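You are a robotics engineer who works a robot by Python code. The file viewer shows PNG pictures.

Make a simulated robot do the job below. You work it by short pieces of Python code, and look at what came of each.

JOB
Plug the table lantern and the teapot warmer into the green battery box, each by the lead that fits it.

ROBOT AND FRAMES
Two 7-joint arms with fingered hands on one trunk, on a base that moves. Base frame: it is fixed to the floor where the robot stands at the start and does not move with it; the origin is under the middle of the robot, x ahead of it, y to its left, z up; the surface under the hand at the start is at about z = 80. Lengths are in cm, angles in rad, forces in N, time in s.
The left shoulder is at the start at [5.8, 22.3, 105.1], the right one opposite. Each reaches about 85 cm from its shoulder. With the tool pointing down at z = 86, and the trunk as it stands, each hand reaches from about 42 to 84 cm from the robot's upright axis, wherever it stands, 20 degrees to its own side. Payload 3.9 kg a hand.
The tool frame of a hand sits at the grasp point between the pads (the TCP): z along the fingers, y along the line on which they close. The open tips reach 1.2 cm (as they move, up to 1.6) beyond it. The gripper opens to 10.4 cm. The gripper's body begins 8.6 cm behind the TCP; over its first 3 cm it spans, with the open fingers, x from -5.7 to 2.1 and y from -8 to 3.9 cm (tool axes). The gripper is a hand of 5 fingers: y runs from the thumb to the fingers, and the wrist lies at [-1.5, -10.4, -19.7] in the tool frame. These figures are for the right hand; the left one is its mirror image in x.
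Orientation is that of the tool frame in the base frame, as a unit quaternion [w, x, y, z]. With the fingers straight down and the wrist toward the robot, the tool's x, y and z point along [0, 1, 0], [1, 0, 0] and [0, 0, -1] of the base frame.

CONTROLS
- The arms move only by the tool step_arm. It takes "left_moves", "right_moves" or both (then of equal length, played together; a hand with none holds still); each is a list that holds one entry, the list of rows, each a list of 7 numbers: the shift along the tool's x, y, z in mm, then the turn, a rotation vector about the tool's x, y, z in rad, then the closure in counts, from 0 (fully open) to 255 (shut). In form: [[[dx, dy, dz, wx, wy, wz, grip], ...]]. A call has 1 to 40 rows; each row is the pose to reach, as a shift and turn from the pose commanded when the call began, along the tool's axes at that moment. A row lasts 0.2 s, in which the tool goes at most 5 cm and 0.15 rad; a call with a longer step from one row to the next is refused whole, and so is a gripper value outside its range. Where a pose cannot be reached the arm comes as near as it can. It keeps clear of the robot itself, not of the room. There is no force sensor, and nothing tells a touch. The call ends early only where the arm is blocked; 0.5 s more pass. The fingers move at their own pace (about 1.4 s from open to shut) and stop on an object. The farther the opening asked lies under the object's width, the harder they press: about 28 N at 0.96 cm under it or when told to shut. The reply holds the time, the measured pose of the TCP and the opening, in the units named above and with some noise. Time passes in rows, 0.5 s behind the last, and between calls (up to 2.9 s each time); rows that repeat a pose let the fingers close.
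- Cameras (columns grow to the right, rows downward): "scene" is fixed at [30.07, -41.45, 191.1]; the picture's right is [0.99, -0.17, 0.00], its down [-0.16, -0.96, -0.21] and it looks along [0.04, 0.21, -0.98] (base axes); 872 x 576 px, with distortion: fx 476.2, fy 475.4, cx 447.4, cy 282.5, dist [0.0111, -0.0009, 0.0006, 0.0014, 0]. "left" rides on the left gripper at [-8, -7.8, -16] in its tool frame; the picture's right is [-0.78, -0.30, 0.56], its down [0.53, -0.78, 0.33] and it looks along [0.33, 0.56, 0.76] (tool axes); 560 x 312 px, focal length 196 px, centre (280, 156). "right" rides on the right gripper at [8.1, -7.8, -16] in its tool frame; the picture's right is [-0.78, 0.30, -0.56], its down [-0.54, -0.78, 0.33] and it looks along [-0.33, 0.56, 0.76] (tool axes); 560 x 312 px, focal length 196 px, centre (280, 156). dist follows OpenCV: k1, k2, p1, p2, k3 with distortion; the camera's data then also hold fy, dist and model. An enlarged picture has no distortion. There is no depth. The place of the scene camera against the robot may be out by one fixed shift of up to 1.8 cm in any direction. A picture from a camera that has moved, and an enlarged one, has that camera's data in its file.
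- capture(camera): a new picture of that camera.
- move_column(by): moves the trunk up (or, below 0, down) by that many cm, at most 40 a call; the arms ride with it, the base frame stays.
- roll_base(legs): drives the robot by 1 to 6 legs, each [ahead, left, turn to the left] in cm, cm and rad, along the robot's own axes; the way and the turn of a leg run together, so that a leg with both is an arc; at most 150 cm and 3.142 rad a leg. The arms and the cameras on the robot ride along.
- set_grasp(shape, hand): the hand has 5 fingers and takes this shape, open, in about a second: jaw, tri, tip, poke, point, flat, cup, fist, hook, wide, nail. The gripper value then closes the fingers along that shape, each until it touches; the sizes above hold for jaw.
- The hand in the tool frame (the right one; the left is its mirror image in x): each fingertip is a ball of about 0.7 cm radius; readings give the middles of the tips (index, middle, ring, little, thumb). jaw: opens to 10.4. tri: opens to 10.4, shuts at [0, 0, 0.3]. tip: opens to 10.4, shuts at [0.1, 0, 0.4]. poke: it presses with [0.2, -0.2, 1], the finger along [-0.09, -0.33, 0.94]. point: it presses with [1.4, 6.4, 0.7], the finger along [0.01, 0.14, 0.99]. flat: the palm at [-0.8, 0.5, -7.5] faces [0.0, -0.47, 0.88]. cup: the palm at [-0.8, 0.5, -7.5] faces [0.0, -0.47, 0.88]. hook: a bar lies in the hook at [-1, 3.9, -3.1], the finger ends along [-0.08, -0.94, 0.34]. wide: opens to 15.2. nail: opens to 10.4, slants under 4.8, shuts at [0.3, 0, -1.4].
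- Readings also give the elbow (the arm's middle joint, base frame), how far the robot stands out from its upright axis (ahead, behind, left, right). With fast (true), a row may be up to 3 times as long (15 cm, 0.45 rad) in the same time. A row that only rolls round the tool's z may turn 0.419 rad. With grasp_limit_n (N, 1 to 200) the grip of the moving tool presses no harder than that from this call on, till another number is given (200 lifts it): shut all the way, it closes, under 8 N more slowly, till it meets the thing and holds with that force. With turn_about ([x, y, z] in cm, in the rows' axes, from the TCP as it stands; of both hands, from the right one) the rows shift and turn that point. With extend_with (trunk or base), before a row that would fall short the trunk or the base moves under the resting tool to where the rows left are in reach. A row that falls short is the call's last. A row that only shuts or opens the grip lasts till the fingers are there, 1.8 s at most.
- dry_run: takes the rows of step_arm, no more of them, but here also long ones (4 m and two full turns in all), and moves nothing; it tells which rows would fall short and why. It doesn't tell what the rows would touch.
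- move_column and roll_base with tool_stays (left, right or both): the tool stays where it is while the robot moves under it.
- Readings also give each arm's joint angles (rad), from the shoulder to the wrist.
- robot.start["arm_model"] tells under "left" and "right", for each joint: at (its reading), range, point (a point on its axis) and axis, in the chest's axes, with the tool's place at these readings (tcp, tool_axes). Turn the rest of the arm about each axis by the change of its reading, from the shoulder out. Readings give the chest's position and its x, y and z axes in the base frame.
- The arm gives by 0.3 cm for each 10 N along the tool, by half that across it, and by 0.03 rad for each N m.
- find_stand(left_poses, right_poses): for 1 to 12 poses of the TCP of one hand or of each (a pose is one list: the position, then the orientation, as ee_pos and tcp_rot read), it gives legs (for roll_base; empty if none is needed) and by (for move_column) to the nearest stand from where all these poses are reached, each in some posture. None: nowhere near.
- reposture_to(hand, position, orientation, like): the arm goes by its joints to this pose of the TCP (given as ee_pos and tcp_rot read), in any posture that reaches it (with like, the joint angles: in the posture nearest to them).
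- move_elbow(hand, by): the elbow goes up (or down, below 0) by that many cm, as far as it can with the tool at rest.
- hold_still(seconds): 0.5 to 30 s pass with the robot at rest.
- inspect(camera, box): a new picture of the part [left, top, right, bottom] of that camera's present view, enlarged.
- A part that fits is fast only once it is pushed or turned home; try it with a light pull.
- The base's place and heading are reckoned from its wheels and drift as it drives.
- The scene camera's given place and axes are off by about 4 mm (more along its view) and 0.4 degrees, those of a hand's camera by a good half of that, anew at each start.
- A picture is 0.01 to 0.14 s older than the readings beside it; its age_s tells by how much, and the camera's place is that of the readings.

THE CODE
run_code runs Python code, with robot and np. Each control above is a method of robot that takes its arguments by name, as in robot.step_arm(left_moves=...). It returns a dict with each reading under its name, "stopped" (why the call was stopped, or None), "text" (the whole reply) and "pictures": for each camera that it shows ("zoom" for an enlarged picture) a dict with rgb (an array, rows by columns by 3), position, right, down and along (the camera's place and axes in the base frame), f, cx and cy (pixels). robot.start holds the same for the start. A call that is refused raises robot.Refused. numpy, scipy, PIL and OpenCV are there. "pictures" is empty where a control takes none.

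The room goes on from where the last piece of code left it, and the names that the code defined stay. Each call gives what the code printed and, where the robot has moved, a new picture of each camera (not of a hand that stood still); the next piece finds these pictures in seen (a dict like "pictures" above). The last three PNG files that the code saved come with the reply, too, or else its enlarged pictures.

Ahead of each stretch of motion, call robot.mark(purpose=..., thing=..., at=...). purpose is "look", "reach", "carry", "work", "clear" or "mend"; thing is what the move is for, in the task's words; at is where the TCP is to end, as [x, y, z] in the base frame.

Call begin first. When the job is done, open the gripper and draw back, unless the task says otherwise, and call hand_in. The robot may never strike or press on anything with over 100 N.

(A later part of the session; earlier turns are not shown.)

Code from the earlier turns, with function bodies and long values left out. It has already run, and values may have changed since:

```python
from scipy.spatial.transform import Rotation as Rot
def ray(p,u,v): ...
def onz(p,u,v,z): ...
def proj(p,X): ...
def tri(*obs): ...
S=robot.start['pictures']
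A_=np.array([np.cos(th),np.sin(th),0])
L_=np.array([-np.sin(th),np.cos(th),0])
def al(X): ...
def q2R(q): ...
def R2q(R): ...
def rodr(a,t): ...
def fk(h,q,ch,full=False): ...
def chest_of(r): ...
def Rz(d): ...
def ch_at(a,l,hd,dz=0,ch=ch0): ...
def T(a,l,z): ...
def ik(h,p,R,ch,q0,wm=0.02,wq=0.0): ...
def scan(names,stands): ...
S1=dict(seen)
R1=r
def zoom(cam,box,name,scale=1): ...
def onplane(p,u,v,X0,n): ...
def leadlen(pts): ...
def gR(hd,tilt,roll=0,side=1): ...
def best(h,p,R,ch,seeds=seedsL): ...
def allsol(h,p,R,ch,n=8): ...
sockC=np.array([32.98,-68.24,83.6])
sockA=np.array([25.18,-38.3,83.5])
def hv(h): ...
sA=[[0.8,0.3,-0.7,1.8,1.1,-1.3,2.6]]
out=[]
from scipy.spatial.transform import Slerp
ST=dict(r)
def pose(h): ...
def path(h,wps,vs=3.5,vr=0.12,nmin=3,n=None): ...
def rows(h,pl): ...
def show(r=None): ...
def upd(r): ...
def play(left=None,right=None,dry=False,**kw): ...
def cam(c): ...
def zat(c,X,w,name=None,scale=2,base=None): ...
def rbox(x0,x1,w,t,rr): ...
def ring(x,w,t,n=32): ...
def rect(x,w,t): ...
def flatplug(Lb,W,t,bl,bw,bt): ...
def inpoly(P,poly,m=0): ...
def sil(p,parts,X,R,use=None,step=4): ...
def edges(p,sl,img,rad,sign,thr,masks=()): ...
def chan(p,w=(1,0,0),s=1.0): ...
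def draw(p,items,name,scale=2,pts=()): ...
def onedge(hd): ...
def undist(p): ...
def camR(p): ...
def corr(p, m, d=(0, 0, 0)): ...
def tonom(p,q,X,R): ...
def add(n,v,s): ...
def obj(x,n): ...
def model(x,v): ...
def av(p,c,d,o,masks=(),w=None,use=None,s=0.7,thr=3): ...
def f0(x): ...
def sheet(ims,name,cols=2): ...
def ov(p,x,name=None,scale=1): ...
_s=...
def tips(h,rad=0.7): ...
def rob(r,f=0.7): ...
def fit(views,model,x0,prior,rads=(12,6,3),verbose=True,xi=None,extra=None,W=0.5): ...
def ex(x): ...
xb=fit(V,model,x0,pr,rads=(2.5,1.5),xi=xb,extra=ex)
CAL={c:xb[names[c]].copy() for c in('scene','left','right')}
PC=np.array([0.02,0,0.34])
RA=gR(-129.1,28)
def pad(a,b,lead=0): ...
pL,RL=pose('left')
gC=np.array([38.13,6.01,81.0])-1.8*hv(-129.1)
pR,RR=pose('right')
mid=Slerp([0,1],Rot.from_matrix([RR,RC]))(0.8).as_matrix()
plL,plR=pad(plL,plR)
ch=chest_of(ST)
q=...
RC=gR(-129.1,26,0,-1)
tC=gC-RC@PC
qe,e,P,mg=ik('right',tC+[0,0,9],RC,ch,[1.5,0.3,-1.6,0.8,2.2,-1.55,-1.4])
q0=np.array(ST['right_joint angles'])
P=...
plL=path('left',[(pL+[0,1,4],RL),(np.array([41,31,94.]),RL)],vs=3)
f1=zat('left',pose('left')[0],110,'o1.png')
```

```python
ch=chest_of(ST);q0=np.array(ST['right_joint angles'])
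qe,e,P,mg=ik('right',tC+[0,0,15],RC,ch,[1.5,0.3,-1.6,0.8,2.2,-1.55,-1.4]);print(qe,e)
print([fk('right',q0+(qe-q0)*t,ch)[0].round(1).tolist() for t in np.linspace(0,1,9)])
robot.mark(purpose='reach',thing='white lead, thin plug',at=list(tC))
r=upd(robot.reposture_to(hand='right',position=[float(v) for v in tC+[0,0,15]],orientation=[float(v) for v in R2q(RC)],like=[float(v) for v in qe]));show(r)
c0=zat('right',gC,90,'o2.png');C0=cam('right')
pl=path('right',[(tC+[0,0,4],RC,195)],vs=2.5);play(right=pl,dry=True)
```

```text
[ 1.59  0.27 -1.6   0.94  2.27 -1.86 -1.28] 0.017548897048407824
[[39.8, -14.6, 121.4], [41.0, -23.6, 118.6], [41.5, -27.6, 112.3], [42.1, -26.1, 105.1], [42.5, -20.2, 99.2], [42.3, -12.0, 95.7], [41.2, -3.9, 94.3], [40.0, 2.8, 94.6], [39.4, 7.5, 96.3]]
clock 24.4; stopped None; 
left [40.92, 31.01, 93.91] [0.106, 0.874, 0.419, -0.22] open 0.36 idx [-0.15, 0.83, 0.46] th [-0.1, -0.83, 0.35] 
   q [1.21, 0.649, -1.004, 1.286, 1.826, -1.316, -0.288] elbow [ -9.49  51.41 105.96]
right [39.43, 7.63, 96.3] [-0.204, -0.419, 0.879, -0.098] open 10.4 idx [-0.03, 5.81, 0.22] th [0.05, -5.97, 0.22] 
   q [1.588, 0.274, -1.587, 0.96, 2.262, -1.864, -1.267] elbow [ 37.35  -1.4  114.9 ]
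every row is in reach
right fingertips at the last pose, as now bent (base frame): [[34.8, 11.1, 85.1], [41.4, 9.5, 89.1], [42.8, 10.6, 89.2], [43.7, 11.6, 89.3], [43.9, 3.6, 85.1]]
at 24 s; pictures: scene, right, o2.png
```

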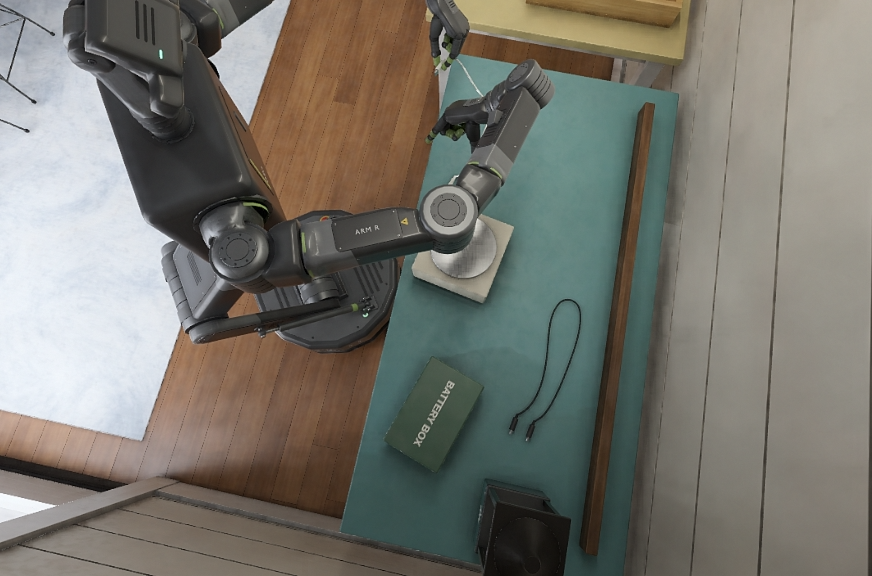

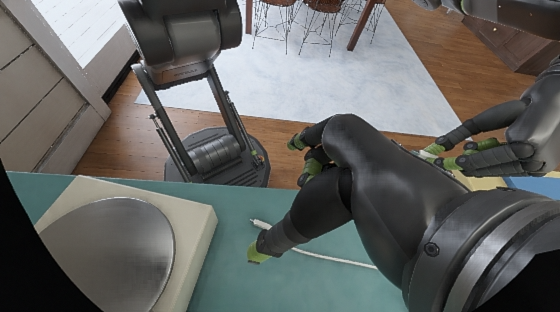

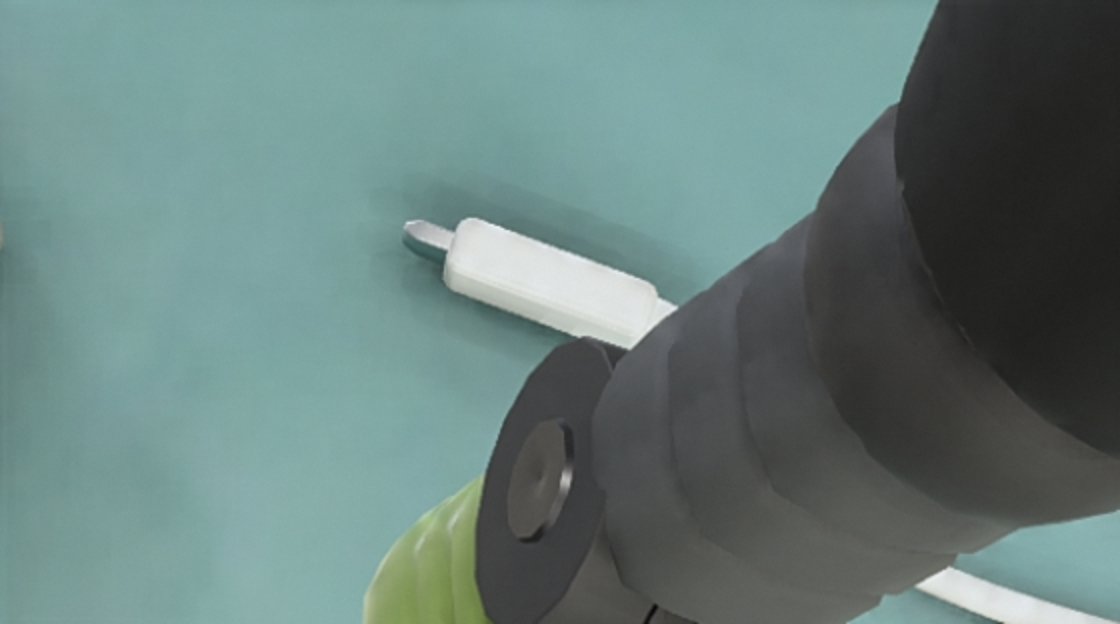

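```python
C0L=cam('left')
r=play(right=path('right',[(tC+[0,0,2.0],RC,195)],vs=2.5))
p,R=pose('right')
c1=zat('right',p-[0,0,1],110);c2=zat('left',p-[0,0,1],70);C1=cam('right')
_,XC,RCp=obj(xb,'C');PLC=flatplug(2.77,1.28,0.72,0.72,.84,.26);PLA=flatplug(2.77,1.64,0.87,0.98,1.2,.45)
def tips(h):
    p,R=pose(h);return [([_s*rad],p+R@np.array(ST[h+'_fingertips'][k]),np.eye(3)) for k,rad in((0,.62),(4,.85))]
draw(corr(c1,CAL['right']),tips('right')+[(PLC,XC,RCp)],'o1.png');draw(corr(c2,CAL['left']),tips('right')+[(PLC,XC,RCp)],'o2.png')
```

```text
right rows 8 err [ 0.04  0.15 -0.16] [0.08 0.29 0.01]
["right joints allow a turn about the tool's z of: [4.014, -0.349]"]
clock 26.5; stopped None; 
left [40.92, 31.12, 94.02] [0.106, 0.874, 0.419, -0.22] open 0.36 idx [-0.15, 0.83, 0.46] th [-0.1, -0.83, 0.35] 
   q [1.213, 0.653, -1.004, 1.29, 1.827, -1.318, -0.283] elbow [ -9.52  51.49 105.97]
right [39.41, 7.69, 83.14] [-0.205, -0.419, 0.879, -0.095] open 2.64 idx [0.04, 1.7, 0.38] th [-0.02, -2.04, 0.19] 
   q [1.4, 0.199, -1.672, 0.792, 2.164, -1.738, -1.468] elbow [ 35.44   0.65 108.1 ]
at 27 s; pictures: scene, right, tmp.png, o1.png, o2.png
```

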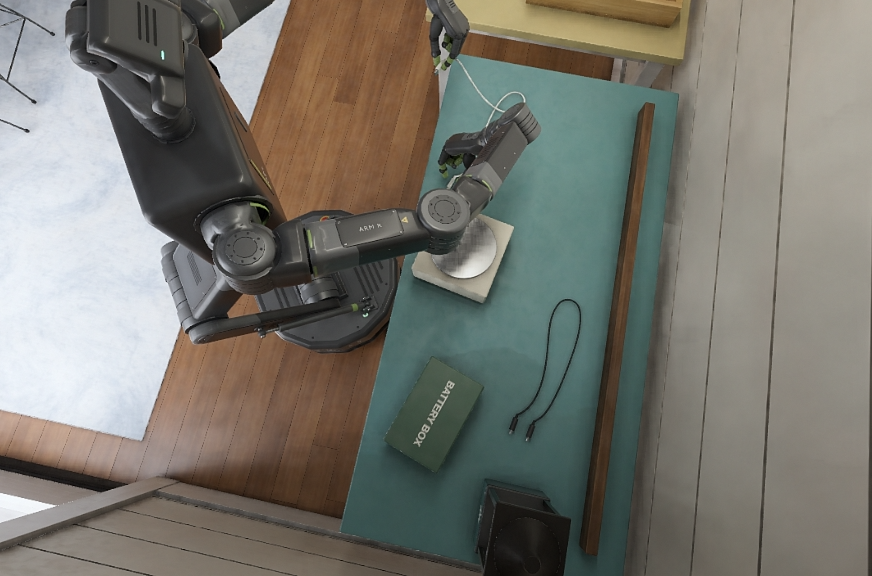

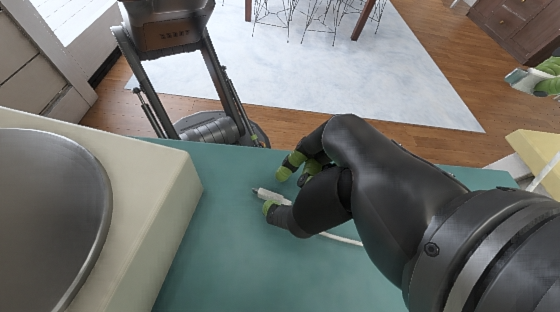

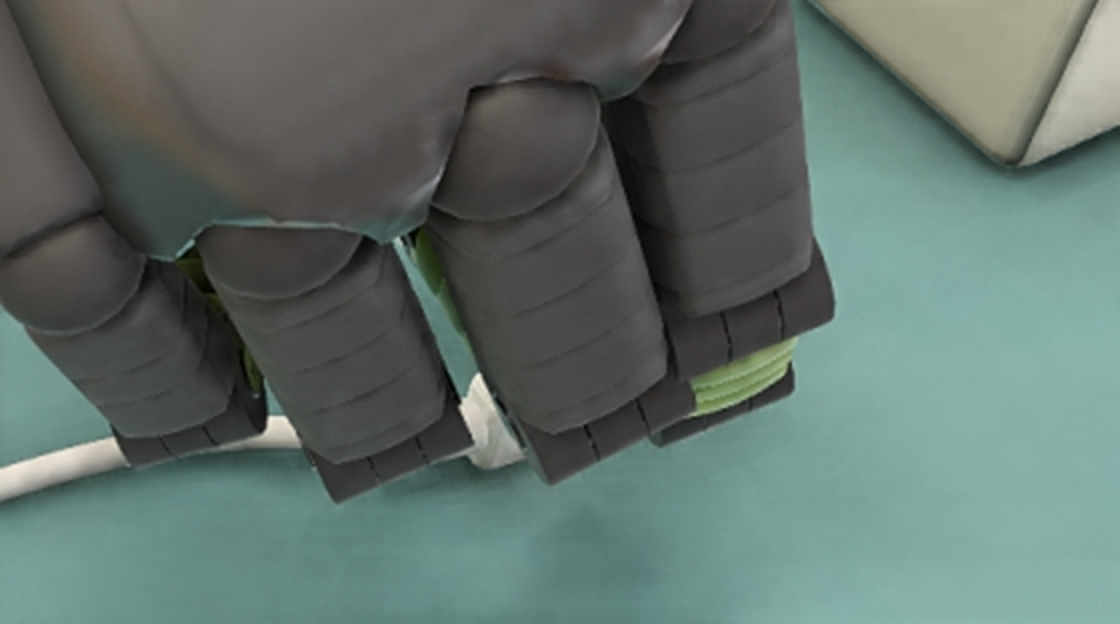

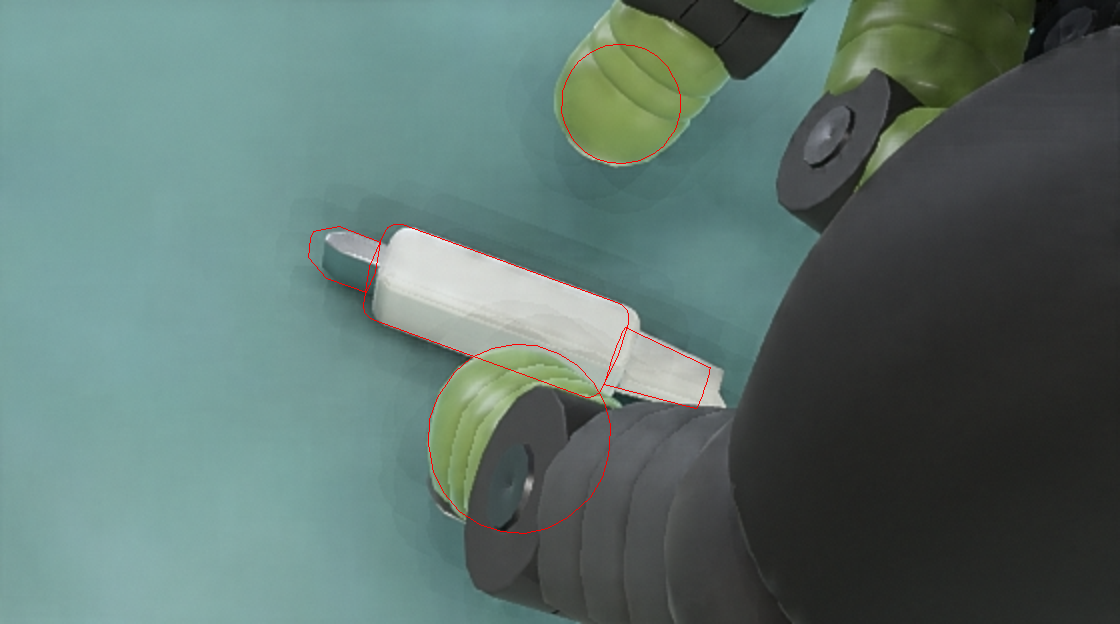

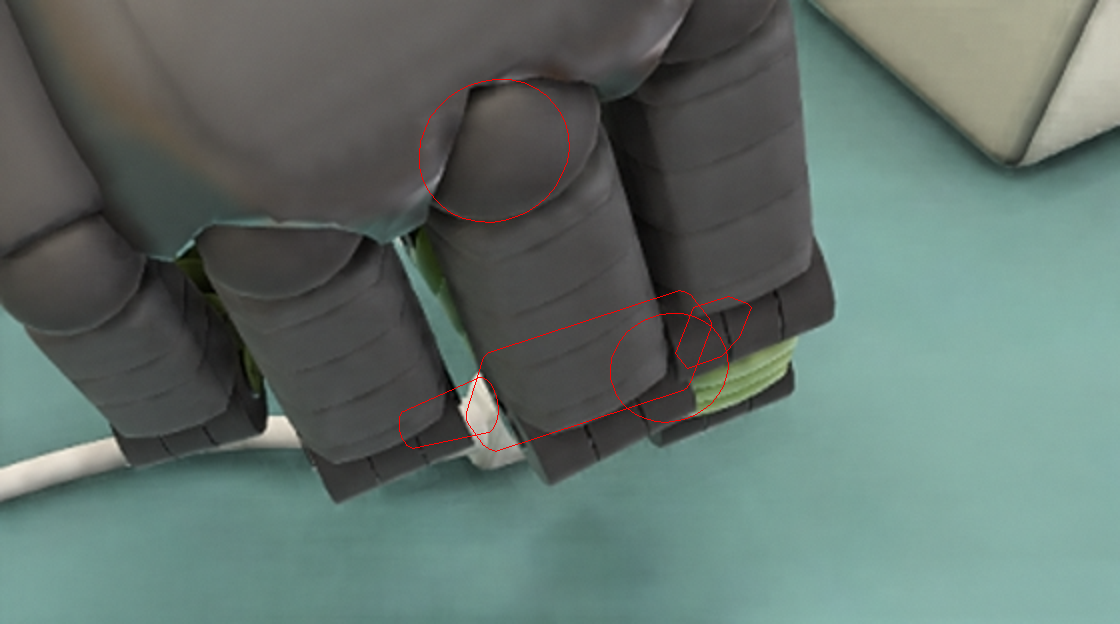

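```python
gC=np.array([38.13,6.01,80.93])-1.88*hv(-129.1);tC=gC-RC@np.array([0.02,-0.04,0.34])
robot.mark(purpose='reach',thing='white lead, thin plug',at=list(tC))
pl=path('right',[(tC,RC,195)],vs=1.0);pl+=[(tC,RC,195),(tC,RC,255)]
r=play(right=pl,grasp_limit_n=20)
p,R=pose('right')
c3=zat('right',p,110,'o1.png')
```

```text
right rows 6 err [-0.01 -0.33  0.13] [ 0.01 -0.41 -0.06]
["right joints allow a turn about the tool's z of: [4.014, -0.349]"]
clock 29.4; stopped None; 
left [40.92, 31.11, 94.01] [0.106, 0.874, 0.419, -0.22] open 0.36 idx [-0.15, 0.83, 0.46] th [-0.1, -0.83, 0.35] 
   q [1.213, 0.651, -1.004, 1.29, 1.827, -1.318, -0.283] elbow [ -9.52  51.49 105.97]
right [39.38, 7.29, 81.36] [-0.2, -0.418, 0.881, -0.098] open 0.2 idx [0.15, 0.68, 0.4] th [-0.13, -0.86, 0.17] 
   q [1.368, 0.195, -1.674, 0.778, 2.138, -1.716, -1.491] elbow [ 35.04   0.43 107.43]
at 29 s; pictures: scene, right, o1.png
```

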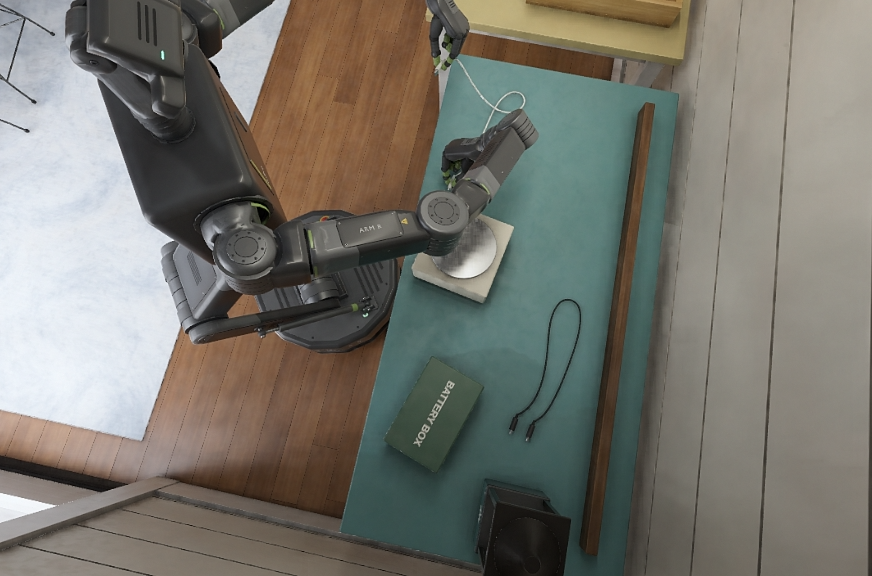

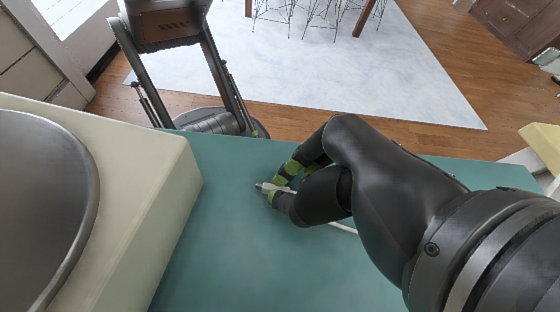

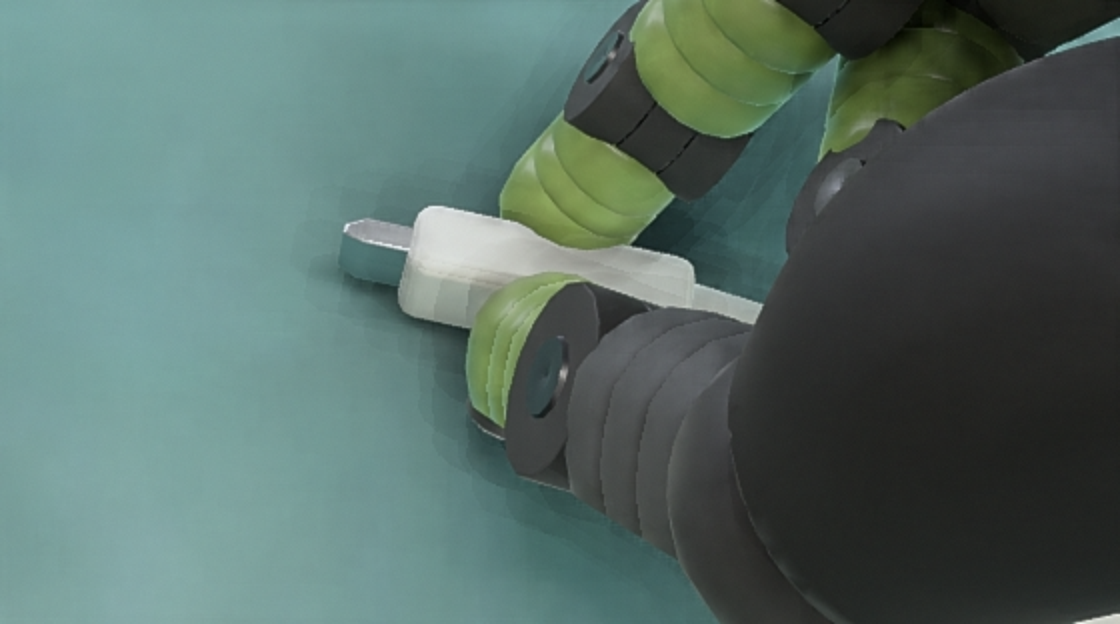

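```python
rr=robot.capture(camera='right');print(rr['text'])
def nomfit(c):  # plug pose fit in one or more views; x = position(3)+rotvec(3) about X0,R0
    pass
def fitplug(views,parts,X0,R0,prior=(.3,.3,.3,.15,.15,.15),rads=(14,8,4,2.5),extra=None,W=0.5):
    def m(x,v): return parts,X0+x[:3],R0@Rot.from_rotvec(x[3:]).as_matrix()
    x=fit(views,m,np.zeros(6),prior,rads=rads,extra=extra,W=W);return m(x,None)[1:]
def view(p,c,masks=(),w=(1,0,0),sign=1,use=None,s=1.2,thr=3,**k):
    q=corr(p,CAL[c]);return dict(p=q,img=chan(p,w,s),sign=sign,thr=thr,masks=masks,use=use,**k)
v=view(c3,'right',[[[228,130],[300,125],[400,150],[400,312],[228,312]],[[245,0],[245,118],[320,130],[345,100],[400,0]]],use=[0])
X,Rp=fitplug([v],PLC,XC+[0.08,0.08,0],RCp,prior=(.3,.3,.03,.1,.1,.03))
draw(v['p'],[(PLC,X,Rp)]+tips('right'),'o1.png',pts=[e[6] for e in v['E']])
p,R=pose('right')
for k in(0,4): print('tip in plug frame',Rp.T@(p+R@ST['right_fingertips'][k]-X))
print(X,Rp)
```

```text
taken
n [26] med [0.25]
tip in plug frame [-1.47  0.38  0.58]
tip in plug frame [-1.57  0.38 -1.  ]
[38.45  5.91 80.72] [[-0.5  -0.05 -0.86]
 [-0.86  0.03  0.5 ]
 [-0.    1.   -0.06]]
at 29 s; pictures: o1.png
```

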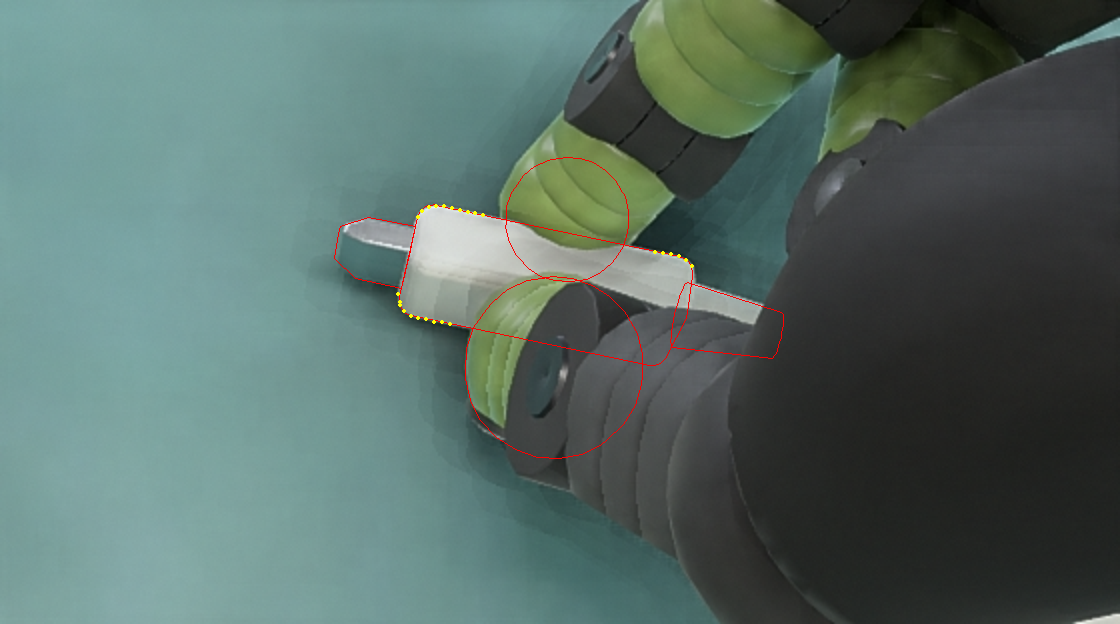

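```python
p,R=pose('right');INH={'right':(R.T@(X-p),R.T@Rp)}
# camera-to-tool constants for refreshing the pose from a picture
CT={}
for h in('left','right'):
    pc=r['pictures'].get(h) or cam(h);p,R=pose(h);CT[h]=(R.T@(pc['position']-p),R.T@camR(pc));print(h,CT[h][0].round(3))
pc=cam('right');print('now',pc['position']-r['pictures']['right']['position'])
p,R=pose('left');Rpl=R@RA.T@onedge(-132);Xl=p+R@RA.T@(np.array([41.39,3.69,80.87])-np.array([42.68,5.19,81.39]))
f1=zat('left',p,110)
v=view(f1,'left',[[[0,200],[270,160],[310,168],[335,195],[335,312],[0,312]],[[200,0],[232,146],[305,126],[305,0]]],use=[0])
Xl,Rpl=fitplug([v],PLA,Xl,Rpl,prior=(.3,.3,.03,.1,.1,.03));INH['left']=(R.T@(Xl-p),R.T@Rpl)
draw(v['p'],[(PLA,Xl,Rpl)]+tips('left'),'o1.png',pts=[e[6] for e in v['E']])
for k in(0,4): print('tip in plug frame',Rpl.T@(p+R@ST['left_fingertips'][k]-Xl))
print(INH)
def toolfor(h,Xp,Rpw):
    t,Rr=INH[h];R=Rpw@Rr.T;return Xp-R@t,R
def flatR(hd,h,deficit=0,pitch=0):
    p=hv(hd);sg=1 if h=='left' else -1
    R=rodr(p,-np.radians(sg*(90-deficit)))@onedge(hd);return rodr(hv(hd+90),np.radians(pitch))@R
chn=chest_of(ST);bx,by,bh=ST['robot x, y, heading']
def ch_at(a,l,hd):
    R=Rz(hd-np.degrees(bh));return a*A_+l*L_+R@(chn[0]-[bx,by,0]),R@chn[1]
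out=[]
for a in(-14,-10,-6,-2):
 for l in(-22,-18,-14):
  for hd in(-18,-10,-2):
    ch=ch_at(a,l,hd)
    q,e,P,mg=ik('right',*toolfor('right',sockC,flatR(-21.8,'right',4)),ch,[0.9,1.1,-0.9,1.1,2.1,-0.9,1.8]);q2,e2,P2,mg2=ik('left',*toolfor('left',sockA-4*hv(-39.8),flatR(-39.8,'left',4)),ch,sA[0])
    q3,e3,P3,mg3=ik('right',*toolfor('right',sockC-20*hv(-21.8),flatR(-21.8,'right',4)),ch,q)
    out.append((round(min(mg-e,mg2-e2,mg3-e3),2),(a,l,hd),q,al(P[3]).round(),q3,al(P3[3]).round(),q2,al(P2[3]).round()))
out.sort(key=lambda o:-o[0])
for o in out[:14]:print(*o)
```

```text
left [ -8.    -7.78 -15.77]
right [  8.09  -7.79 -15.94]
Traceback (most recent call last):
  File "code37", line 7, in <module>
    pc=cam('right');print('now',pc['position']-r['pictures']['right']['position'])
                                               ~~~~~~~~~~~~~^^^^^^^^^
KeyError: 'right'
at 29 s; pictures: none, as the robot has not moved
```

```python
for h in('left','right'):
    o=[]
    for rr,pc in((robot.start,S[h]),(R1,S1[h])):
        p=np.array(rr[h+'_ee_pos']);R=q2R(rr[h+'_tcp_rot']);o.append((R.T@(pc['position']-p),Rot.from_matrix(R.T@camR(pc))));print(h,o[-1][0].round(3).tolist(),o[-1][1].as_rotvec().round(4).tolist())
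    CT[h]=((o[0][0]+o[1][0])/2,Rot.concatenate([o[0][1],o[1][1]]).mean().as_matrix())
def campose(h,pc):
    R=camR(pc)@CT[h][1].T;return pc['position']-R@CT[h][0],R
for h in('left','right'):
    for k in range(3): print(h,campose(h,cam(h))[0],pose(h)[0])
p,R=pose('left');Rpl=R@RA.T@onedge(-132);Xl=p+R@RA.T@(np.array([41.39,3.69,80.87])-np.array([42.68,5.19,81.39]))
f1=zat('left',p,110);p,R=campose('left',f1)
v=view(f1,'left',[[[0,200],[270,160],[310,168],[335,195],[335,312],[0,312]],[[200,0],[232,146],[305,126],[305,0]]],use=[0])
Xl,Rpl=fitplug([v],PLA,Xl,Rpl,prior=(.3,.3,.03,.1,.1,.03));INH['left']=(R.T@(Xl-p),R.T@Rpl)
draw(v['p'],[(PLA,Xl,Rpl)]+tips('left'),'o1.png',pts=[e[6] for e in v['E']])
for k in(0,4): print('tip in plug frame',Rpl.T@(p+R@ST['left_fingertips'][k]-Xl))
print(INH)
def toolfor(h,Xp,Rpw):
    t,Rr=INH[h];R=Rpw@Rr.T;return Xp-R@t,R
def flatR(hd,h,deficit=0,pitch=0):
    p=hv(hd);sg=1 if h=='left' else -1
    R=rodr(p,-np.radians(sg*(90-deficit)))@onedge(hd);return rodr(hv(hd+90),np.radians(pitch))@R
chn=chest_of(ST);bx,by,bh=ST['robot x, y, heading']
def ch_at(a,l,hd):
    R=Rz(hd-np.degrees(bh));return a*A_+l*L_+R@(chn[0]-[bx,by,0]),R@chn[1]
out=[]
for a in(-14,-10,-6,-2):
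 for l in(-22,-18,-14):
  for hd in(-18,-10,-2):
    ch=ch_at(a,l,hd)
    q,e,P,mg=ik('right',*toolfor('right',sockC,flatR(-21.8,'right',4)),ch,[0.9,1.1,-0.9,1.1,2.1,-0.9,1.8]);q2,e2,P2,mg2=ik('left',*toolfor('left',sockA-4*hv(-39.8),flatR(-39.8,'left',4)),ch,sA[0])
    q3,e3,P3,mg3=ik('right',*toolfor('right',sockC-20*hv(-21.8),flatR(-21.8,'right',4)),ch,q)
    out.append((round(min(mg-e,mg2-e2,mg3-e3),2),(a,l,hd),q,al(P[3]).round(),q3,al(P3[3]).round(),q2,al(P2[3]).round()))
out.sort(key=lambda o:-o[0])
for o in out[:14]:print(*o)
```

```text
left [-8.08, -7.96, -15.88] [-0.6743, -0.6704, -2.5107]
left [-8.097, -7.743, -16.001] [-0.6751, -0.6702, -2.5087]
right [8.173, -7.793, -15.857] [-0.6751, 0.6715, 2.5033]
right [7.883, -7.673, -16.068] [-0.6735, 0.6717, 2.5074]
left [40.97 31.05 93.82] [40.92 31.11 94.01]
left [40.97 31.05 93.82] [40.92 31.11 94.01]
left [40.97 31.05 93.82] [40.92 31.11 94.01]
right [39.37  7.21 81.37] [39.38  7.29 81.36]
right [39.37  7.21 81.37] [39.38  7.29 81.36]
right [39.37  7.21 81.37] [39.38  7.29 81.36]
n [36] med [0.25]
tip in plug frame [-1.56  0.04 -1.  ]
tip in plug frame [-1.59  0.03  0.66]
{'right': (array([ 1.22, -0.14,  1.3 ]), array([[ 0.89,  0.44,  0.12],
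       [-0.16,  0.06,  0.99],
       [ 0.43, -0.9 ,  0.12]])), 'left': (array([-1.49, -0.24,  1.17]), array([[-0.88, -0.47,  0.01],
       [-0.04,  0.05, -1.  ],
       [ 0.47, -0.88, -0.06]]))}
0.55 (-10, -22, -18) [ 0.94  0.75 -0.69  0.82  1.71 -1.29  1.89] [ 16. -64. 101.] [-0.04  1.22 -0.18  1.77  1.85 -0.97  2.11] [ -3. -75. 104.] [ 0.44  0.34 -0.65  1.85  1.03 -1.29  2.44] [ 4. 11. 87.]
0.52 (-10, -18, -18) [ 1.    0.74 -0.66  0.65  1.7  -1.37  1.75] [ 17. -60. 102.] [-0.11  1.17 -0.01  1.67  1.86 -1.11  2.01] [ -4. -70. 103.] [ 0.45  0.23 -0.68  1.81  0.93 -1.31  2.47] [ 5. 11. 86.]
0.52 (-6, -22, -18) [ 0.79  0.88 -0.67  1.09  1.76 -1.23  1.99] [ 15. -68. 101.] [ 0.1   1.55 -0.64  1.89  2.25 -0.62  1.88] [  2. -77. 114.] [ 0.31  0.33 -0.6   1.98  0.96 -1.34  2.46] [ 4. 11. 86.]
0.46 (-14, -22, -10) [ 0.91  0.82 -0.56  0.71  1.69 -1.32  1.83] [ 16. -62. 102.] [ 0.03  1.56 -0.55  1.72  2.39 -0.66  1.8 ] [  1. -75. 114.] [ 0.74  0.28 -0.94  1.56  1.23 -1.14  2.38] [ 4. 12. 92.]
0.45 (-2, -22, -10) [ 0.25  1.1  -0.24  1.42  1.81 -1.14  2.06] [ 16. -71. 101.] [ 1.23  1.85 -1.94  2.05  2.4  -0.52  1.65] [  5. -76. 118.] [ 0.33  0.3  -0.74  2.01  0.94 -1.35  2.47] [ 5. 11. 86.]
0.44 (-6, -22, -2) [ 0.04  1.14 -0.    1.34  1.87 -1.14  2.01] [ 16. -70. 102.] [ 1.45  1.99 -2.11  1.99  2.36 -0.59  1.68] [  3. -75. 117.] [ 0.61  0.24 -0.97  1.77  1.11 -1.23  2.43] [ 4. 12. 89.]
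0.44 (-6, -14, -2) [ 0.08  1.12  0.09  1.07  1.87 -1.33  1.79] [ 16. -61. 102.] [-0.66  0.65  0.95  1.75  1.67 -1.53  1.88] [ -4. -59.  96.] [ 0.59  0.04 -1.03  1.68  0.94 -1.23  2.52] [ 6. 13. 88.]
0.43 (-6, -18, -18) [ 0.82  0.89 -0.65  0.96  1.78 -1.3   1.87] [ 16. -64. 101.] [ 0.54  1.59 -1.11  1.79  2.42 -0.69  1.68] [  1. -73. 115.] [ 0.32  0.22 -0.64  1.95  0.85 -1.36  2.49] [ 5. 11. 85.]
0.43 (-2, -22, -2) [-0.22  1.06  0.29  1.51  1.77 -1.19  2.07] [ 15. -70. 100.] [-0.69  0.46  0.91  2.07  1.55 -1.5   2.03] [ -4. -63.  94.] [ 0.48  0.26 -0.91  1.91  1.02 -1.3   2.46] [ 4. 11. 87.]
0.42 (-10, -18, -2) [ 0.35  1.08 -0.14  1.01  1.82 -1.3   1.85] [ 16. -63. 101.] [ 1.55  1.93 -2.13  1.78  2.43 -0.74  1.62] [  1. -71. 115.] [ 0.74  0.12 -1.07  1.57  1.14 -1.14  2.45] [ 5. 13. 91.]
0.42 (-2, -18, -10) [ 0.23  1.11 -0.18  1.31  1.85 -1.22  1.95] [ 15. -67. 101.] [ 1.37  1.9  -2.03  1.94  2.43 -0.66  1.57] [  3. -72. 117.] [ 0.33  0.19 -0.78  1.98  0.84 -1.37  2.5 ] [ 5. 11. 85.]
0.42 (-2, -14, -10) [ 0.27  1.12 -0.17  1.17  1.89 -1.29  1.84] [ 16. -63. 102.] [ 1.49  1.94 -2.1   1.81  2.43 -0.8   1.51] [  1. -68. 116.] [ 0.33  0.09 -0.84  1.92  0.75 -1.36  2.54] [ 6. 12. 84.]
0.41 (-10, -22, -2) [ 0.33  1.07 -0.16  1.14  1.8  -1.23  1.97] [ 15. -67. 101.] [ 1.41  1.87 -2.04  1.89  2.44 -0.59  1.68] [  3. -75. 117.] [ 0.76  0.22 -1.06  1.61  1.22 -1.14  2.39] [ 4. 12. 92.]
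0.41 (-6, -22, -10) [ 0.49  1.04 -0.4   1.24  1.79 -1.19  2.02] [ 15. -69. 101.] [ 1.11  1.75 -1.78  1.95  2.44 -0.53  1.68] [  4. -76. 117.] [ 0.46  0.3  -0.78  1.88  1.02 -1.3   2.45] [ 4. 11. 87.]
at 29 s; pictures: tmp.png, o1.png
```

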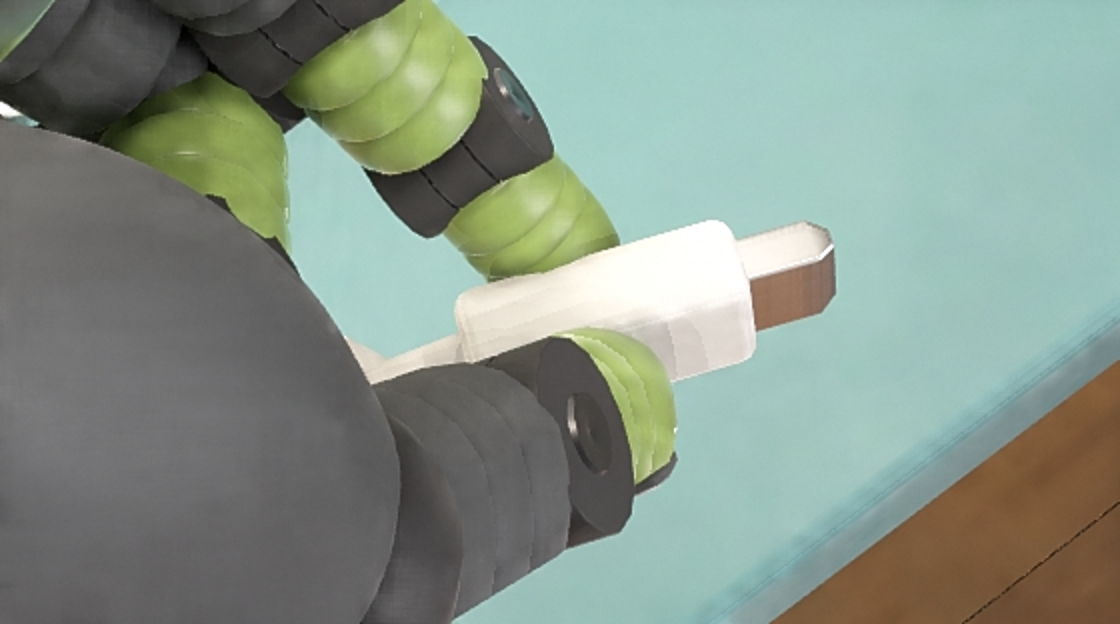

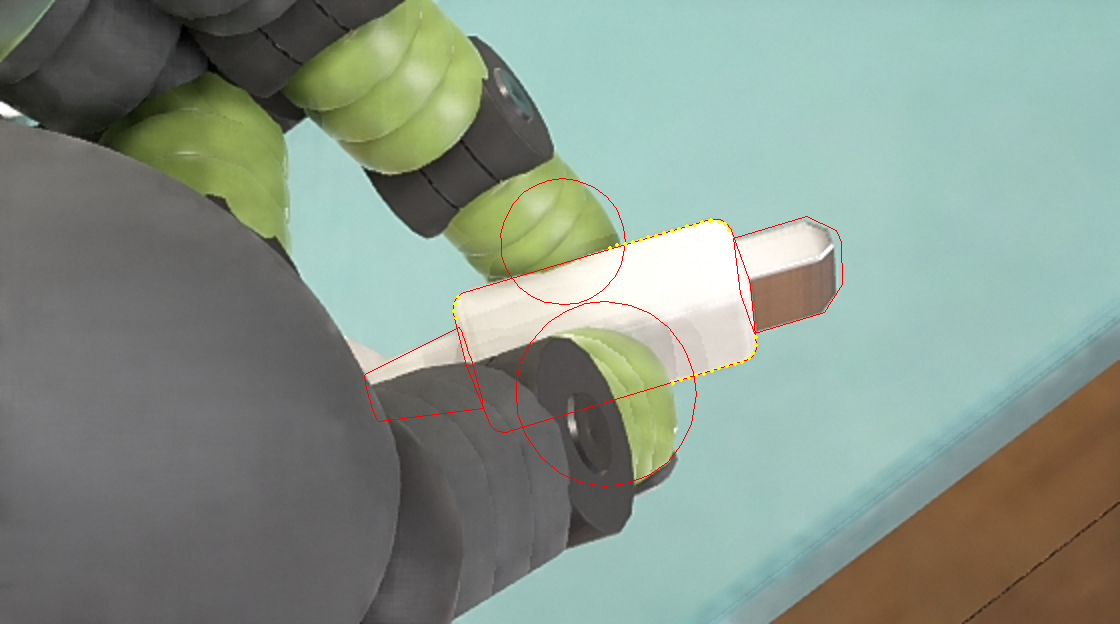

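```python
CT['left']=(np.array([-8.05,-7.8,-15.95]),CT['left'][1]);CT['right']=(np.array([8.05,-7.78,-15.95]),CT['right'][1])
fa,fl,fh=-10,-16,-15
fo=fa*A_+fl*L_;Rm=Rz(np.degrees(bh)-fh)
def now(p,R): return np.array([bx,by,0])+Rm@(p-fo),Rm@R
sR=toolfor('right',sockC-15*hv(-21.8)+[0,0,25],flatR(-21.8,'right',4));sL=toolfor('left',sockA-8*hv(-39.8)+[0,0,25],flatR(-39.8,'left',4))
print('staging',al(sR[0]),al(sL[0]))
eR=now(*sR);eL=now(*sL);print(eR[0],eL[0])
pR,RR=pose('right');pL,RL=pose('left')
def sl(Ra,Rb,t): return Slerp([0,1],Rot.from_matrix([Ra,Rb]))(t).as_matrix()
print('turns',Rot.from_matrix(eR[1]@RR.T).as_rotvec(),Rot.from_matrix(eL[1]@RL.T).as_rotvec())
plR=path('right',[(pR+[0,0,4],RR),(np.array([40,2,99.]),sl(RR,eR[1],0.25)),eR],vr=0.11,vs=3)
N=len(plR)
plL=path('left',[(np.array([40,29,101.]),sl(RL,eL[1],0.25)),eL],n=N)
print(N);play(left=plL,right=plR,dry=True)
ch=chest_of(ST);q=ST['right_joint angles'];q2=ST['left_joint angles']
for (p_,R_,g),(p2,R2,g2) in list(zip(plR,plL))[1::3]+[(plR[-1],plL[-1])]:
    q,e,P,mg=ik('right',p_,R_,ch,q,wq=0.02);q2,e2,P2,mg=ik('left',p2,R2,ch,q2,wq=0.02);print(p_,q,round(e,2),'el',P[3].round(),'wr',P[5].round(),'|',p2,q2,round(e2,2),P2[5].round(),round(np.linalg.norm(p_-p2)))
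```

```text
staging [ 38.85 -52.08 108.8 ] [ 28.12 -23.08 108.38]
[ 46.82 -23.62 108.8 ] [ 32.04   3.54 108.38]
turns [ 0.96 -1.43  1.77] [-0.56  1.61  1.67]
26
right hand would fall short: row 21, 22, 23, 24, 25, 26 (row 21: joint 7 at its end (1 is at the shoulder); short by 1.7 cm and 0.105 rad; another posture of the arm reaches the last pose; with extend_with the robot looks for a place from which the rows are in reach)
left fingertips at the last pose, as now bent (base frame): [[32.2, 3.2, 107.3], [29.3, 8.7, 109.2], [27.6, 8.9, 109.4], [26.3, 8.9, 109.7], [32.2, 3.1, 109.0]]
right fingertips at the last pose, as now bent (base frame): [[47.0, -23.3, 108.0], [44.3, -28.3, 110.1], [42.6, -28.4, 110.8], [41.4, -28.5, 111.0], [46.9, -23.2, 109.6]]
[39.38  7.29 84.39] [ 1.4   0.23 -1.63  0.84  2.13 -1.75 -1.43] 0.01 el [ 34. -13. 108.] wr [ 54.   8. 102.] | [40.82 30.97 95.38] [ 1.24  0.66 -1.01  1.29  1.84 -1.33 -0.17] 0.0 [ 39.  46. 112.] 26
[39.56  5.63 92.89] [ 1.58  0.39 -1.6   1.21  2.12 -1.74 -1.45] 0.01 el [ 34. -18. 114.] wr [ 50.   7. 112.] | [40.39 29.96 99.2 ] [ 1.3   0.68 -1.03  1.33  1.87 -1.35  0.18] 0.01 [ 39.  46. 115.] 25
[40.    2.01 98.99] [ 1.73  0.57 -1.58  1.49  2.08 -1.72 -1.61] 0.01 el [ 33. -24. 119.] wr [ 47.   3. 120.] | [ 39.78  28.43 101.65] [ 1.33  0.7  -1.05  1.39  1.9  -1.34  0.53] 0.01 [ 38.  45. 116.] 27
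[ 40.61  -1.52 101.91] [ 1.82  0.75 -1.57  1.71  2.01 -1.67 -1.84] 0.01 el [ 31. -30. 121.] wr [ 43.  -2. 124.] | [ 38.94  26.08 103.53] [ 1.34  0.73 -1.07  1.49  1.9  -1.3   0.91] 0.01 [ 36.  43. 118.] 28
[ 41.49  -5.45 104.4 ] [ 1.86  0.96 -1.53  1.87  1.94 -1.62 -2.14] 0.01 el [ 27. -36. 121.] wr [ 40.  -9. 126.] | [ 37.87  22.78 105.2 ] [ 1.36  0.75 -1.1   1.63  1.89 -1.25  1.32] 0.01 [ 35.  40. 119.] 28
[ 42.63  -9.8  106.39] [ 1.84  1.18 -1.45  1.96  1.9  -1.56 -2.53] 0.01 el [ 22. -41. 119.] wr [ 38. -16. 127.] | [ 36.57  18.6  106.6 ] [ 1.4   0.75 -1.14  1.77  1.86 -1.18  1.77] 0.01 [ 32.  36. 119.] 29
[ 44.01 -14.6  107.83] [ 1.29  1.34 -0.82  1.94  1.86 -1.58 -2.98] 0.25 el [ 18. -44. 114.] wr [ 38. -25. 127.] | [ 35.05  13.59 107.65] [ 1.44  0.7  -1.19  1.91  1.78 -1.11  2.27] 0.02 [ 30.  31. 120.] 30
[ 45.62 -19.85 108.64] [ 0.72  0.99  0.14  1.97  1.62 -1.99 -2.98] 9.16 el [ 21. -39. 103.] wr [ 36. -29. 127.] | [ 33.31   7.8  108.26] [ 1.51  0.6  -1.25  2.02  1.67 -1.04  2.82] 0.03 [ 27.  25. 121.] 30
[ 46.82 -23.62 108.8 ] [ 0.65  0.98  0.28  1.97  1.64 -1.99 -2.98] 16.31 el [ 20. -40. 102.] wr [ 34. -32. 127.] | [ 32.04   3.54 108.38] [ 2.18  0.46 -1.99  2.07  2.06 -0.43  2.98] 0.12 [ 25.  20. 121.] 31
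[ 46.82 -23.62 108.8 ] [ 0.65  0.98  0.28  1.97  1.64 -1.99 -2.98] 16.31 el [ 20. -40. 102.] wr [ 34. -32. 127.] | [ 32.04   3.54 108.38] [ 2.22  0.44 -2.03  2.07  2.12 -0.38  2.94] 0.03 [ 25.  20. 121.] 31
at 29 s; pictures: scene
```

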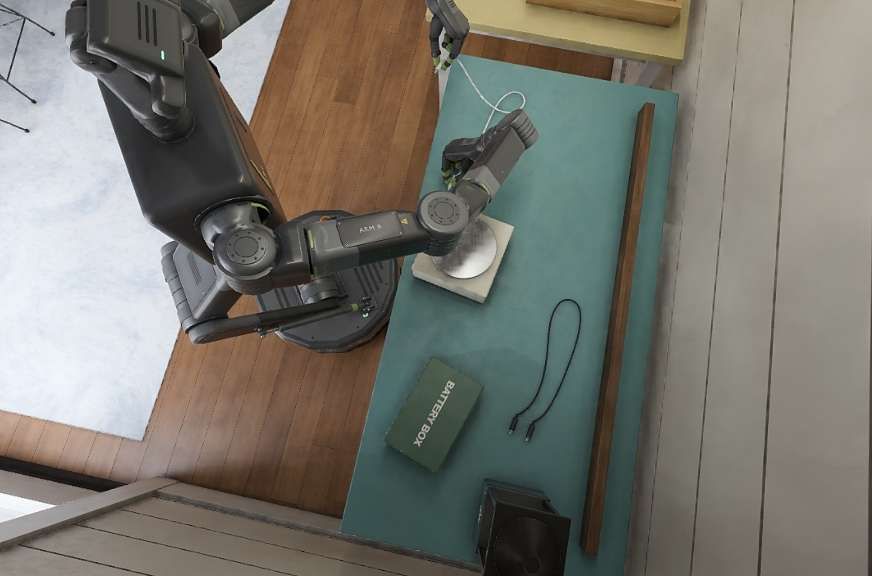

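```python
ch=chest_of(ST)
def trace(h,qa,qb,n=11):
    for t in np.linspace(0,1,n):
        p_,R_,P,_=fk(h,qa+(qb-qa)*t,ch,True);print(round(t,2),p_.round(),'plug dir',R_@INH[h][1][:,0],'thumb side',-R_[:,1],'wrist',P[5].round(),'cam',(p_+R_@CT[h][0]).round(),'elbow',P[3].round())
qE,e,P,mg=ik('right',*eR,ch,[0.8,1.3,-0.9,1.6,-1.2,1.0,-1.2],wq=0.01);print(qE,e)
for st in[(pR+[0,0,14],RR),(np.array([42.6,-9.8,106.4]),sl(RR,eR[1],0.62))]:
    qS,e,P,mg=ik('right',*st,ch,ST['right_joint angles'],wq=0.02);print('start',qS,e);trace('right',qS,qE)
```

```text
[ 0.99  1.56 -0.71  1.61 -0.93  1.39 -0.89] 0.007317345170704382
start [ 1.58  0.29 -1.6   0.98  2.26 -1.84 -1.28] 0.012489337679779033
0.0 [39.  7. 95.] plug dir [-0.5  -0.86 -0.  ] thumb side [ 0.78 -0.63  0.01] wrist [ 54.   8. 113.] cam [ 45.   2. 113.] elbow [ 34. -15. 114.]
0.1 [48.  6. 90.] plug dir [-0.66 -0.7  -0.27] thumb side [ 0.54 -0.82  0.2 ] wrist [ 55.   3. 112.] cam [ 45.  -1. 109.] elbow [ 34. -19. 113.]
0.2 [58.  2. 89.] plug dir [-0.62 -0.53 -0.58] thumb side [ 0.26 -0.92  0.3 ] wrist [ 56.  -3. 111.] cam [ 48.  -4. 104.] elbow [ 33. -23. 111.]
0.3 [68. -3. 92.] plug dir [-0.38 -0.42 -0.82] thumb side [ 0.   -0.95  0.3 ] wrist [ 56.  -9. 111.] cam [ 51.  -9. 101.] elbow [ 32. -27. 110.]
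0.4 [ 74. -10.  99.] plug dir [-0.01 -0.39 -0.92] thumb side [-0.16 -0.96  0.24] wrist [ 55. -15. 111.] cam [ 55. -14. 100.] elbow [ 30. -31. 110.]
0.5 [ 75. -14. 108.] plug dir [ 0.38 -0.42 -0.82] thumb side [-0.2  -0.96  0.21] wrist [ 54. -20. 111.] cam [ 58. -20. 102.] elbow [ 28. -35. 109.]
0.6 [ 72. -17. 116.] plug dir [ 0.7  -0.44 -0.56] thumb side [-0.16 -0.95  0.28] wrist [ 52. -26. 113.] cam [ 60. -26. 105.] elbow [ 25. -38. 110.]
0.7 [ 66. -17. 121.] plug dir [ 0.9  -0.38 -0.23] thumb side [-0.08 -0.88  0.47] wrist [ 50. -30. 114.] cam [ 59. -31. 109.] elbow [ 22. -41. 111.]
0.8 [ 59. -16. 120.] plug dir [ 0.98 -0.21  0.03] thumb side [-0.01 -0.69  0.73] wrist [ 47. -35. 117.] cam [ 57. -34. 113.] elbow [ 19. -44. 112.]
0.9 [ 53. -18. 115.] plug dir [0.99 0.01 0.11] thumb side [ 0.05 -0.33  0.94] wrist [ 44. -38. 119.] cam [ 54. -37. 116.] elbow [ 15. -46. 114.]
1.0 [ 47. -24. 109.] plug dir [0.99 0.13 0.  ] thumb side [0.14 0.14 0.98] wrist [ 41. -40. 123.] cam [ 51. -40. 119.] elbow [ 12. -47. 116.]
start [ 1.73  1.15 -1.31  1.94  1.88 -1.65 -2.45] 0.02620991740767846
0.0 [ 43. -10. 106.] plug dir [ 0.71 -0.57 -0.42] thumb side [0.73 0.15 0.67] wrist [ 39. -16. 128.] cam [ 43. -23. 121.] elbow [ 24. -40. 118.]
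0.1 [ 52. -11. 109.] plug dir [ 0.63 -0.7  -0.34] thumb side [ 0.5  -0.18  0.85] wrist [ 40. -18. 127.] cam [ 44. -25. 120.] elbow [ 23. -41. 117.]
0.2 [ 59. -14. 114.] plug dir [ 0.57 -0.77 -0.29] thumb side [ 0.16 -0.42  0.89] wrist [ 41. -21. 126.] cam [ 45. -27. 119.] elbow [ 22. -42. 116.]
0.3 [ 62. -17. 121.] plug dir [ 0.57 -0.79 -0.22] thumb side [-0.17 -0.55  0.82] wrist [ 41. -23. 125.] cam [ 47. -29. 119.] elbow [ 21. -43. 115.]
0.4 [ 63. -19. 127.] plug dir [ 0.62 -0.77 -0.11] thumb side [-0.4  -0.62  0.68] wrist [ 42. -26. 124.] cam [ 50. -31. 120.] elbow [ 19. -44. 115.]
0.5 [ 61. -20. 132.] plug dir [ 0.71 -0.71  0.07] thumb side [-0.49 -0.66  0.57] wrist [ 42. -28. 124.] cam [ 51. -33. 121.] elbow [ 18. -44. 114.]
0.6 [ 58. -18. 133.] plug dir [ 0.78 -0.56  0.27] thumb side [-0.48 -0.68  0.55] wrist [ 42. -31. 123.] cam [ 52. -34. 123.] elbow [ 17. -45. 114.]
0.7 [ 55. -17. 131.] plug dir [ 0.84 -0.35  0.41] thumb side [-0.4  -0.64  0.66] wrist [ 42. -33. 123.] cam [ 52. -35. 124.] elbow [ 16. -46. 115.]
0.8 [ 52. -16. 125.] plug dir [ 0.9  -0.1   0.42] thumb side [-0.27 -0.49  0.83] wrist [ 42. -36. 122.] cam [ 52. -35. 123.] elbow [ 14. -46. 115.]
0.9 [ 49. -18. 117.] plug dir [0.96 0.1  0.27] thumb side [-0.09 -0.21  0.97] wrist [ 41. -38. 122.] cam [ 52. -37. 121.] elbow [ 13. -47. 115.]
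1.0 [ 47. -24. 109.] plug dir [0.99 0.13 0.  ] thumb side [0.14 0.14 0.98] wrist [ 41. -40. 123.] cam [ 51. -40. 119.] elbow [ 12. -47. 116.]
at 29 s; pictures: none, as the robot has not moved
```

```python
from scipy.optimize import minimize
eRlow=now(sR[0]-[0,0,22],sR[1])
qEl,e,P,mg=ik('right',*eRlow,ch,[0.5,1.2,-0.7,1.5,-1.2,1.0,-1.1],wq=0.01);print(qEl,e,P[3])
pS,RS=np.array([39.5,-3,103.]),sl(RR,eR[1],0.38)
qS,e,P,mg=ik('right',pS,RS,ch,[1.8,0.75,-1.57,1.7,2.0,-1.67,-1.84],wq=0.02);print(qS,e)
def plen(qa,qb,n=9):
    T_=[fk('right',qa+(qb-qa)*t,ch) for t in np.linspace(0,1,n)];P=np.array([t[0] for t in T_])
    return np.linalg.norm(np.diff(P,axis=0),axis=1).sum()+8*sum(Rot.from_matrix(T_[i+1][1]@T_[i][1].T).magnitude() for i in range(n-1)),P
def cost(qM):
    a,P=plen(qS,qM);p_,R_=fk('right',qM,ch)
    b=np.linalg.norm(p_-eRlow[0])+8*Rot.from_matrix(R_@eRlow[1].T).magnitude()
    return a+b+3*np.sum(np.maximum(0,103-P[:,2]))+2*np.maximum(0,106-p_[2])**2+4*np.sum((qM-qEl)**2)+0.5*np.sum(np.maximum(0,22-np.linalg.norm(P-eL[0],axis=1))**2)
s=minimize(cost,[1.2,1.45,-1.15,2.0,-0.8,0.6,-1.2],bounds=[(0,1.8),(0.5,1.5),(-1.8,0),(1,2.25),(-1.6,0),(0.55,1.3),(-2,0)],method='L-BFGS-B',options=dict(maxiter=40))
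qM=s.x;print(qM,s.fun);trace('right',qS,qM)
```

```text
[ 0.38  1.44 -0.67  1.52 -0.89  0.97 -1.3 ] 0.003211051329383011 [ 13.   -46.31 111.01]
[ 1.86  0.8  -1.59  1.76  2.05 -1.68 -1.83] 0.007551014220931094
[ 1.11  1.5  -1.16  1.73 -0.68  0.57 -1.04] 170.82520169775478
0.0 [ 39.  -3. 103.] plug dir [ 0.25 -0.87 -0.42] thumb side [ 0.93 -0.09  0.37] wrist [ 42.  -4. 125.] cam [ 40. -13. 120.] elbow [ 30. -31. 121.]
0.1 [ 47.  -3. 102.] plug dir [ 0.18 -0.86 -0.47] thumb side [ 0.76 -0.33  0.56] wrist [ 43.  -6. 123.] cam [ 41. -14. 117.] elbow [ 29. -33. 119.]
0.2 [ 54.  -5. 102.] plug dir [ 0.17 -0.83 -0.53] thumb side [ 0.52 -0.52  0.68] wrist [ 44.  -9. 122.] cam [ 43. -16. 113.] elbow [ 28. -35. 118.]
0.3 [ 60.  -8. 104.] plug dir [ 0.23 -0.8  -0.56] thumb side [ 0.26 -0.63  0.73] wrist [ 45. -13. 120.] cam [ 45. -18. 111.] elbow [ 27. -37. 116.]
0.4 [ 64. -11. 108.] plug dir [ 0.34 -0.77 -0.53] thumb side [ 0.03 -0.69  0.72] wrist [ 45. -16. 118.] cam [ 48. -21. 109.] elbow [ 25. -39. 115.]
0.5 [ 66. -13. 111.] plug dir [ 0.48 -0.76 -0.44] thumb side [-0.14 -0.71  0.69] wrist [ 45. -19. 116.] cam [ 50. -24. 108.] elbow [ 24. -40. 114.]
0.6 [ 66. -15. 114.] plug dir [ 0.62 -0.73 -0.29] thumb side [-0.24 -0.69  0.68] wrist [ 45. -22. 115.] cam [ 52. -27. 108.] elbow [ 22. -42. 113.]
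0.7 [ 64. -15. 116.] plug dir [ 0.74 -0.66 -0.1 ] thumb side [-0.28 -0.66  0.7 ] wrist [ 44. -25. 113.] cam [ 53. -30. 109.] elbow [ 20. -43. 113.]
0.8 [ 62. -15. 115.] plug dir [ 0.84 -0.54  0.08] thumb side [-0.26 -0.58  0.77] wrist [ 44. -28. 112.] cam [ 53. -32. 109.] elbow [ 18. -44. 113.]
0.9 [ 58. -15. 111.] plug dir [ 0.9  -0.38  0.2 ] thumb side [-0.2  -0.43  0.88] wrist [ 43. -31. 112.] cam [ 53. -34. 110.] elbow [ 16. -45. 114.]
1.0 [ 55. -17. 106.] plug dir [ 0.95 -0.2   0.23] thumb side [-0.11 -0.21  0.97] wrist [ 41. -34. 111.] cam [ 52. -36. 109.] elbow [ 14. -46. 114.]
at 29 s; pictures: none, as the robot has not moved
```

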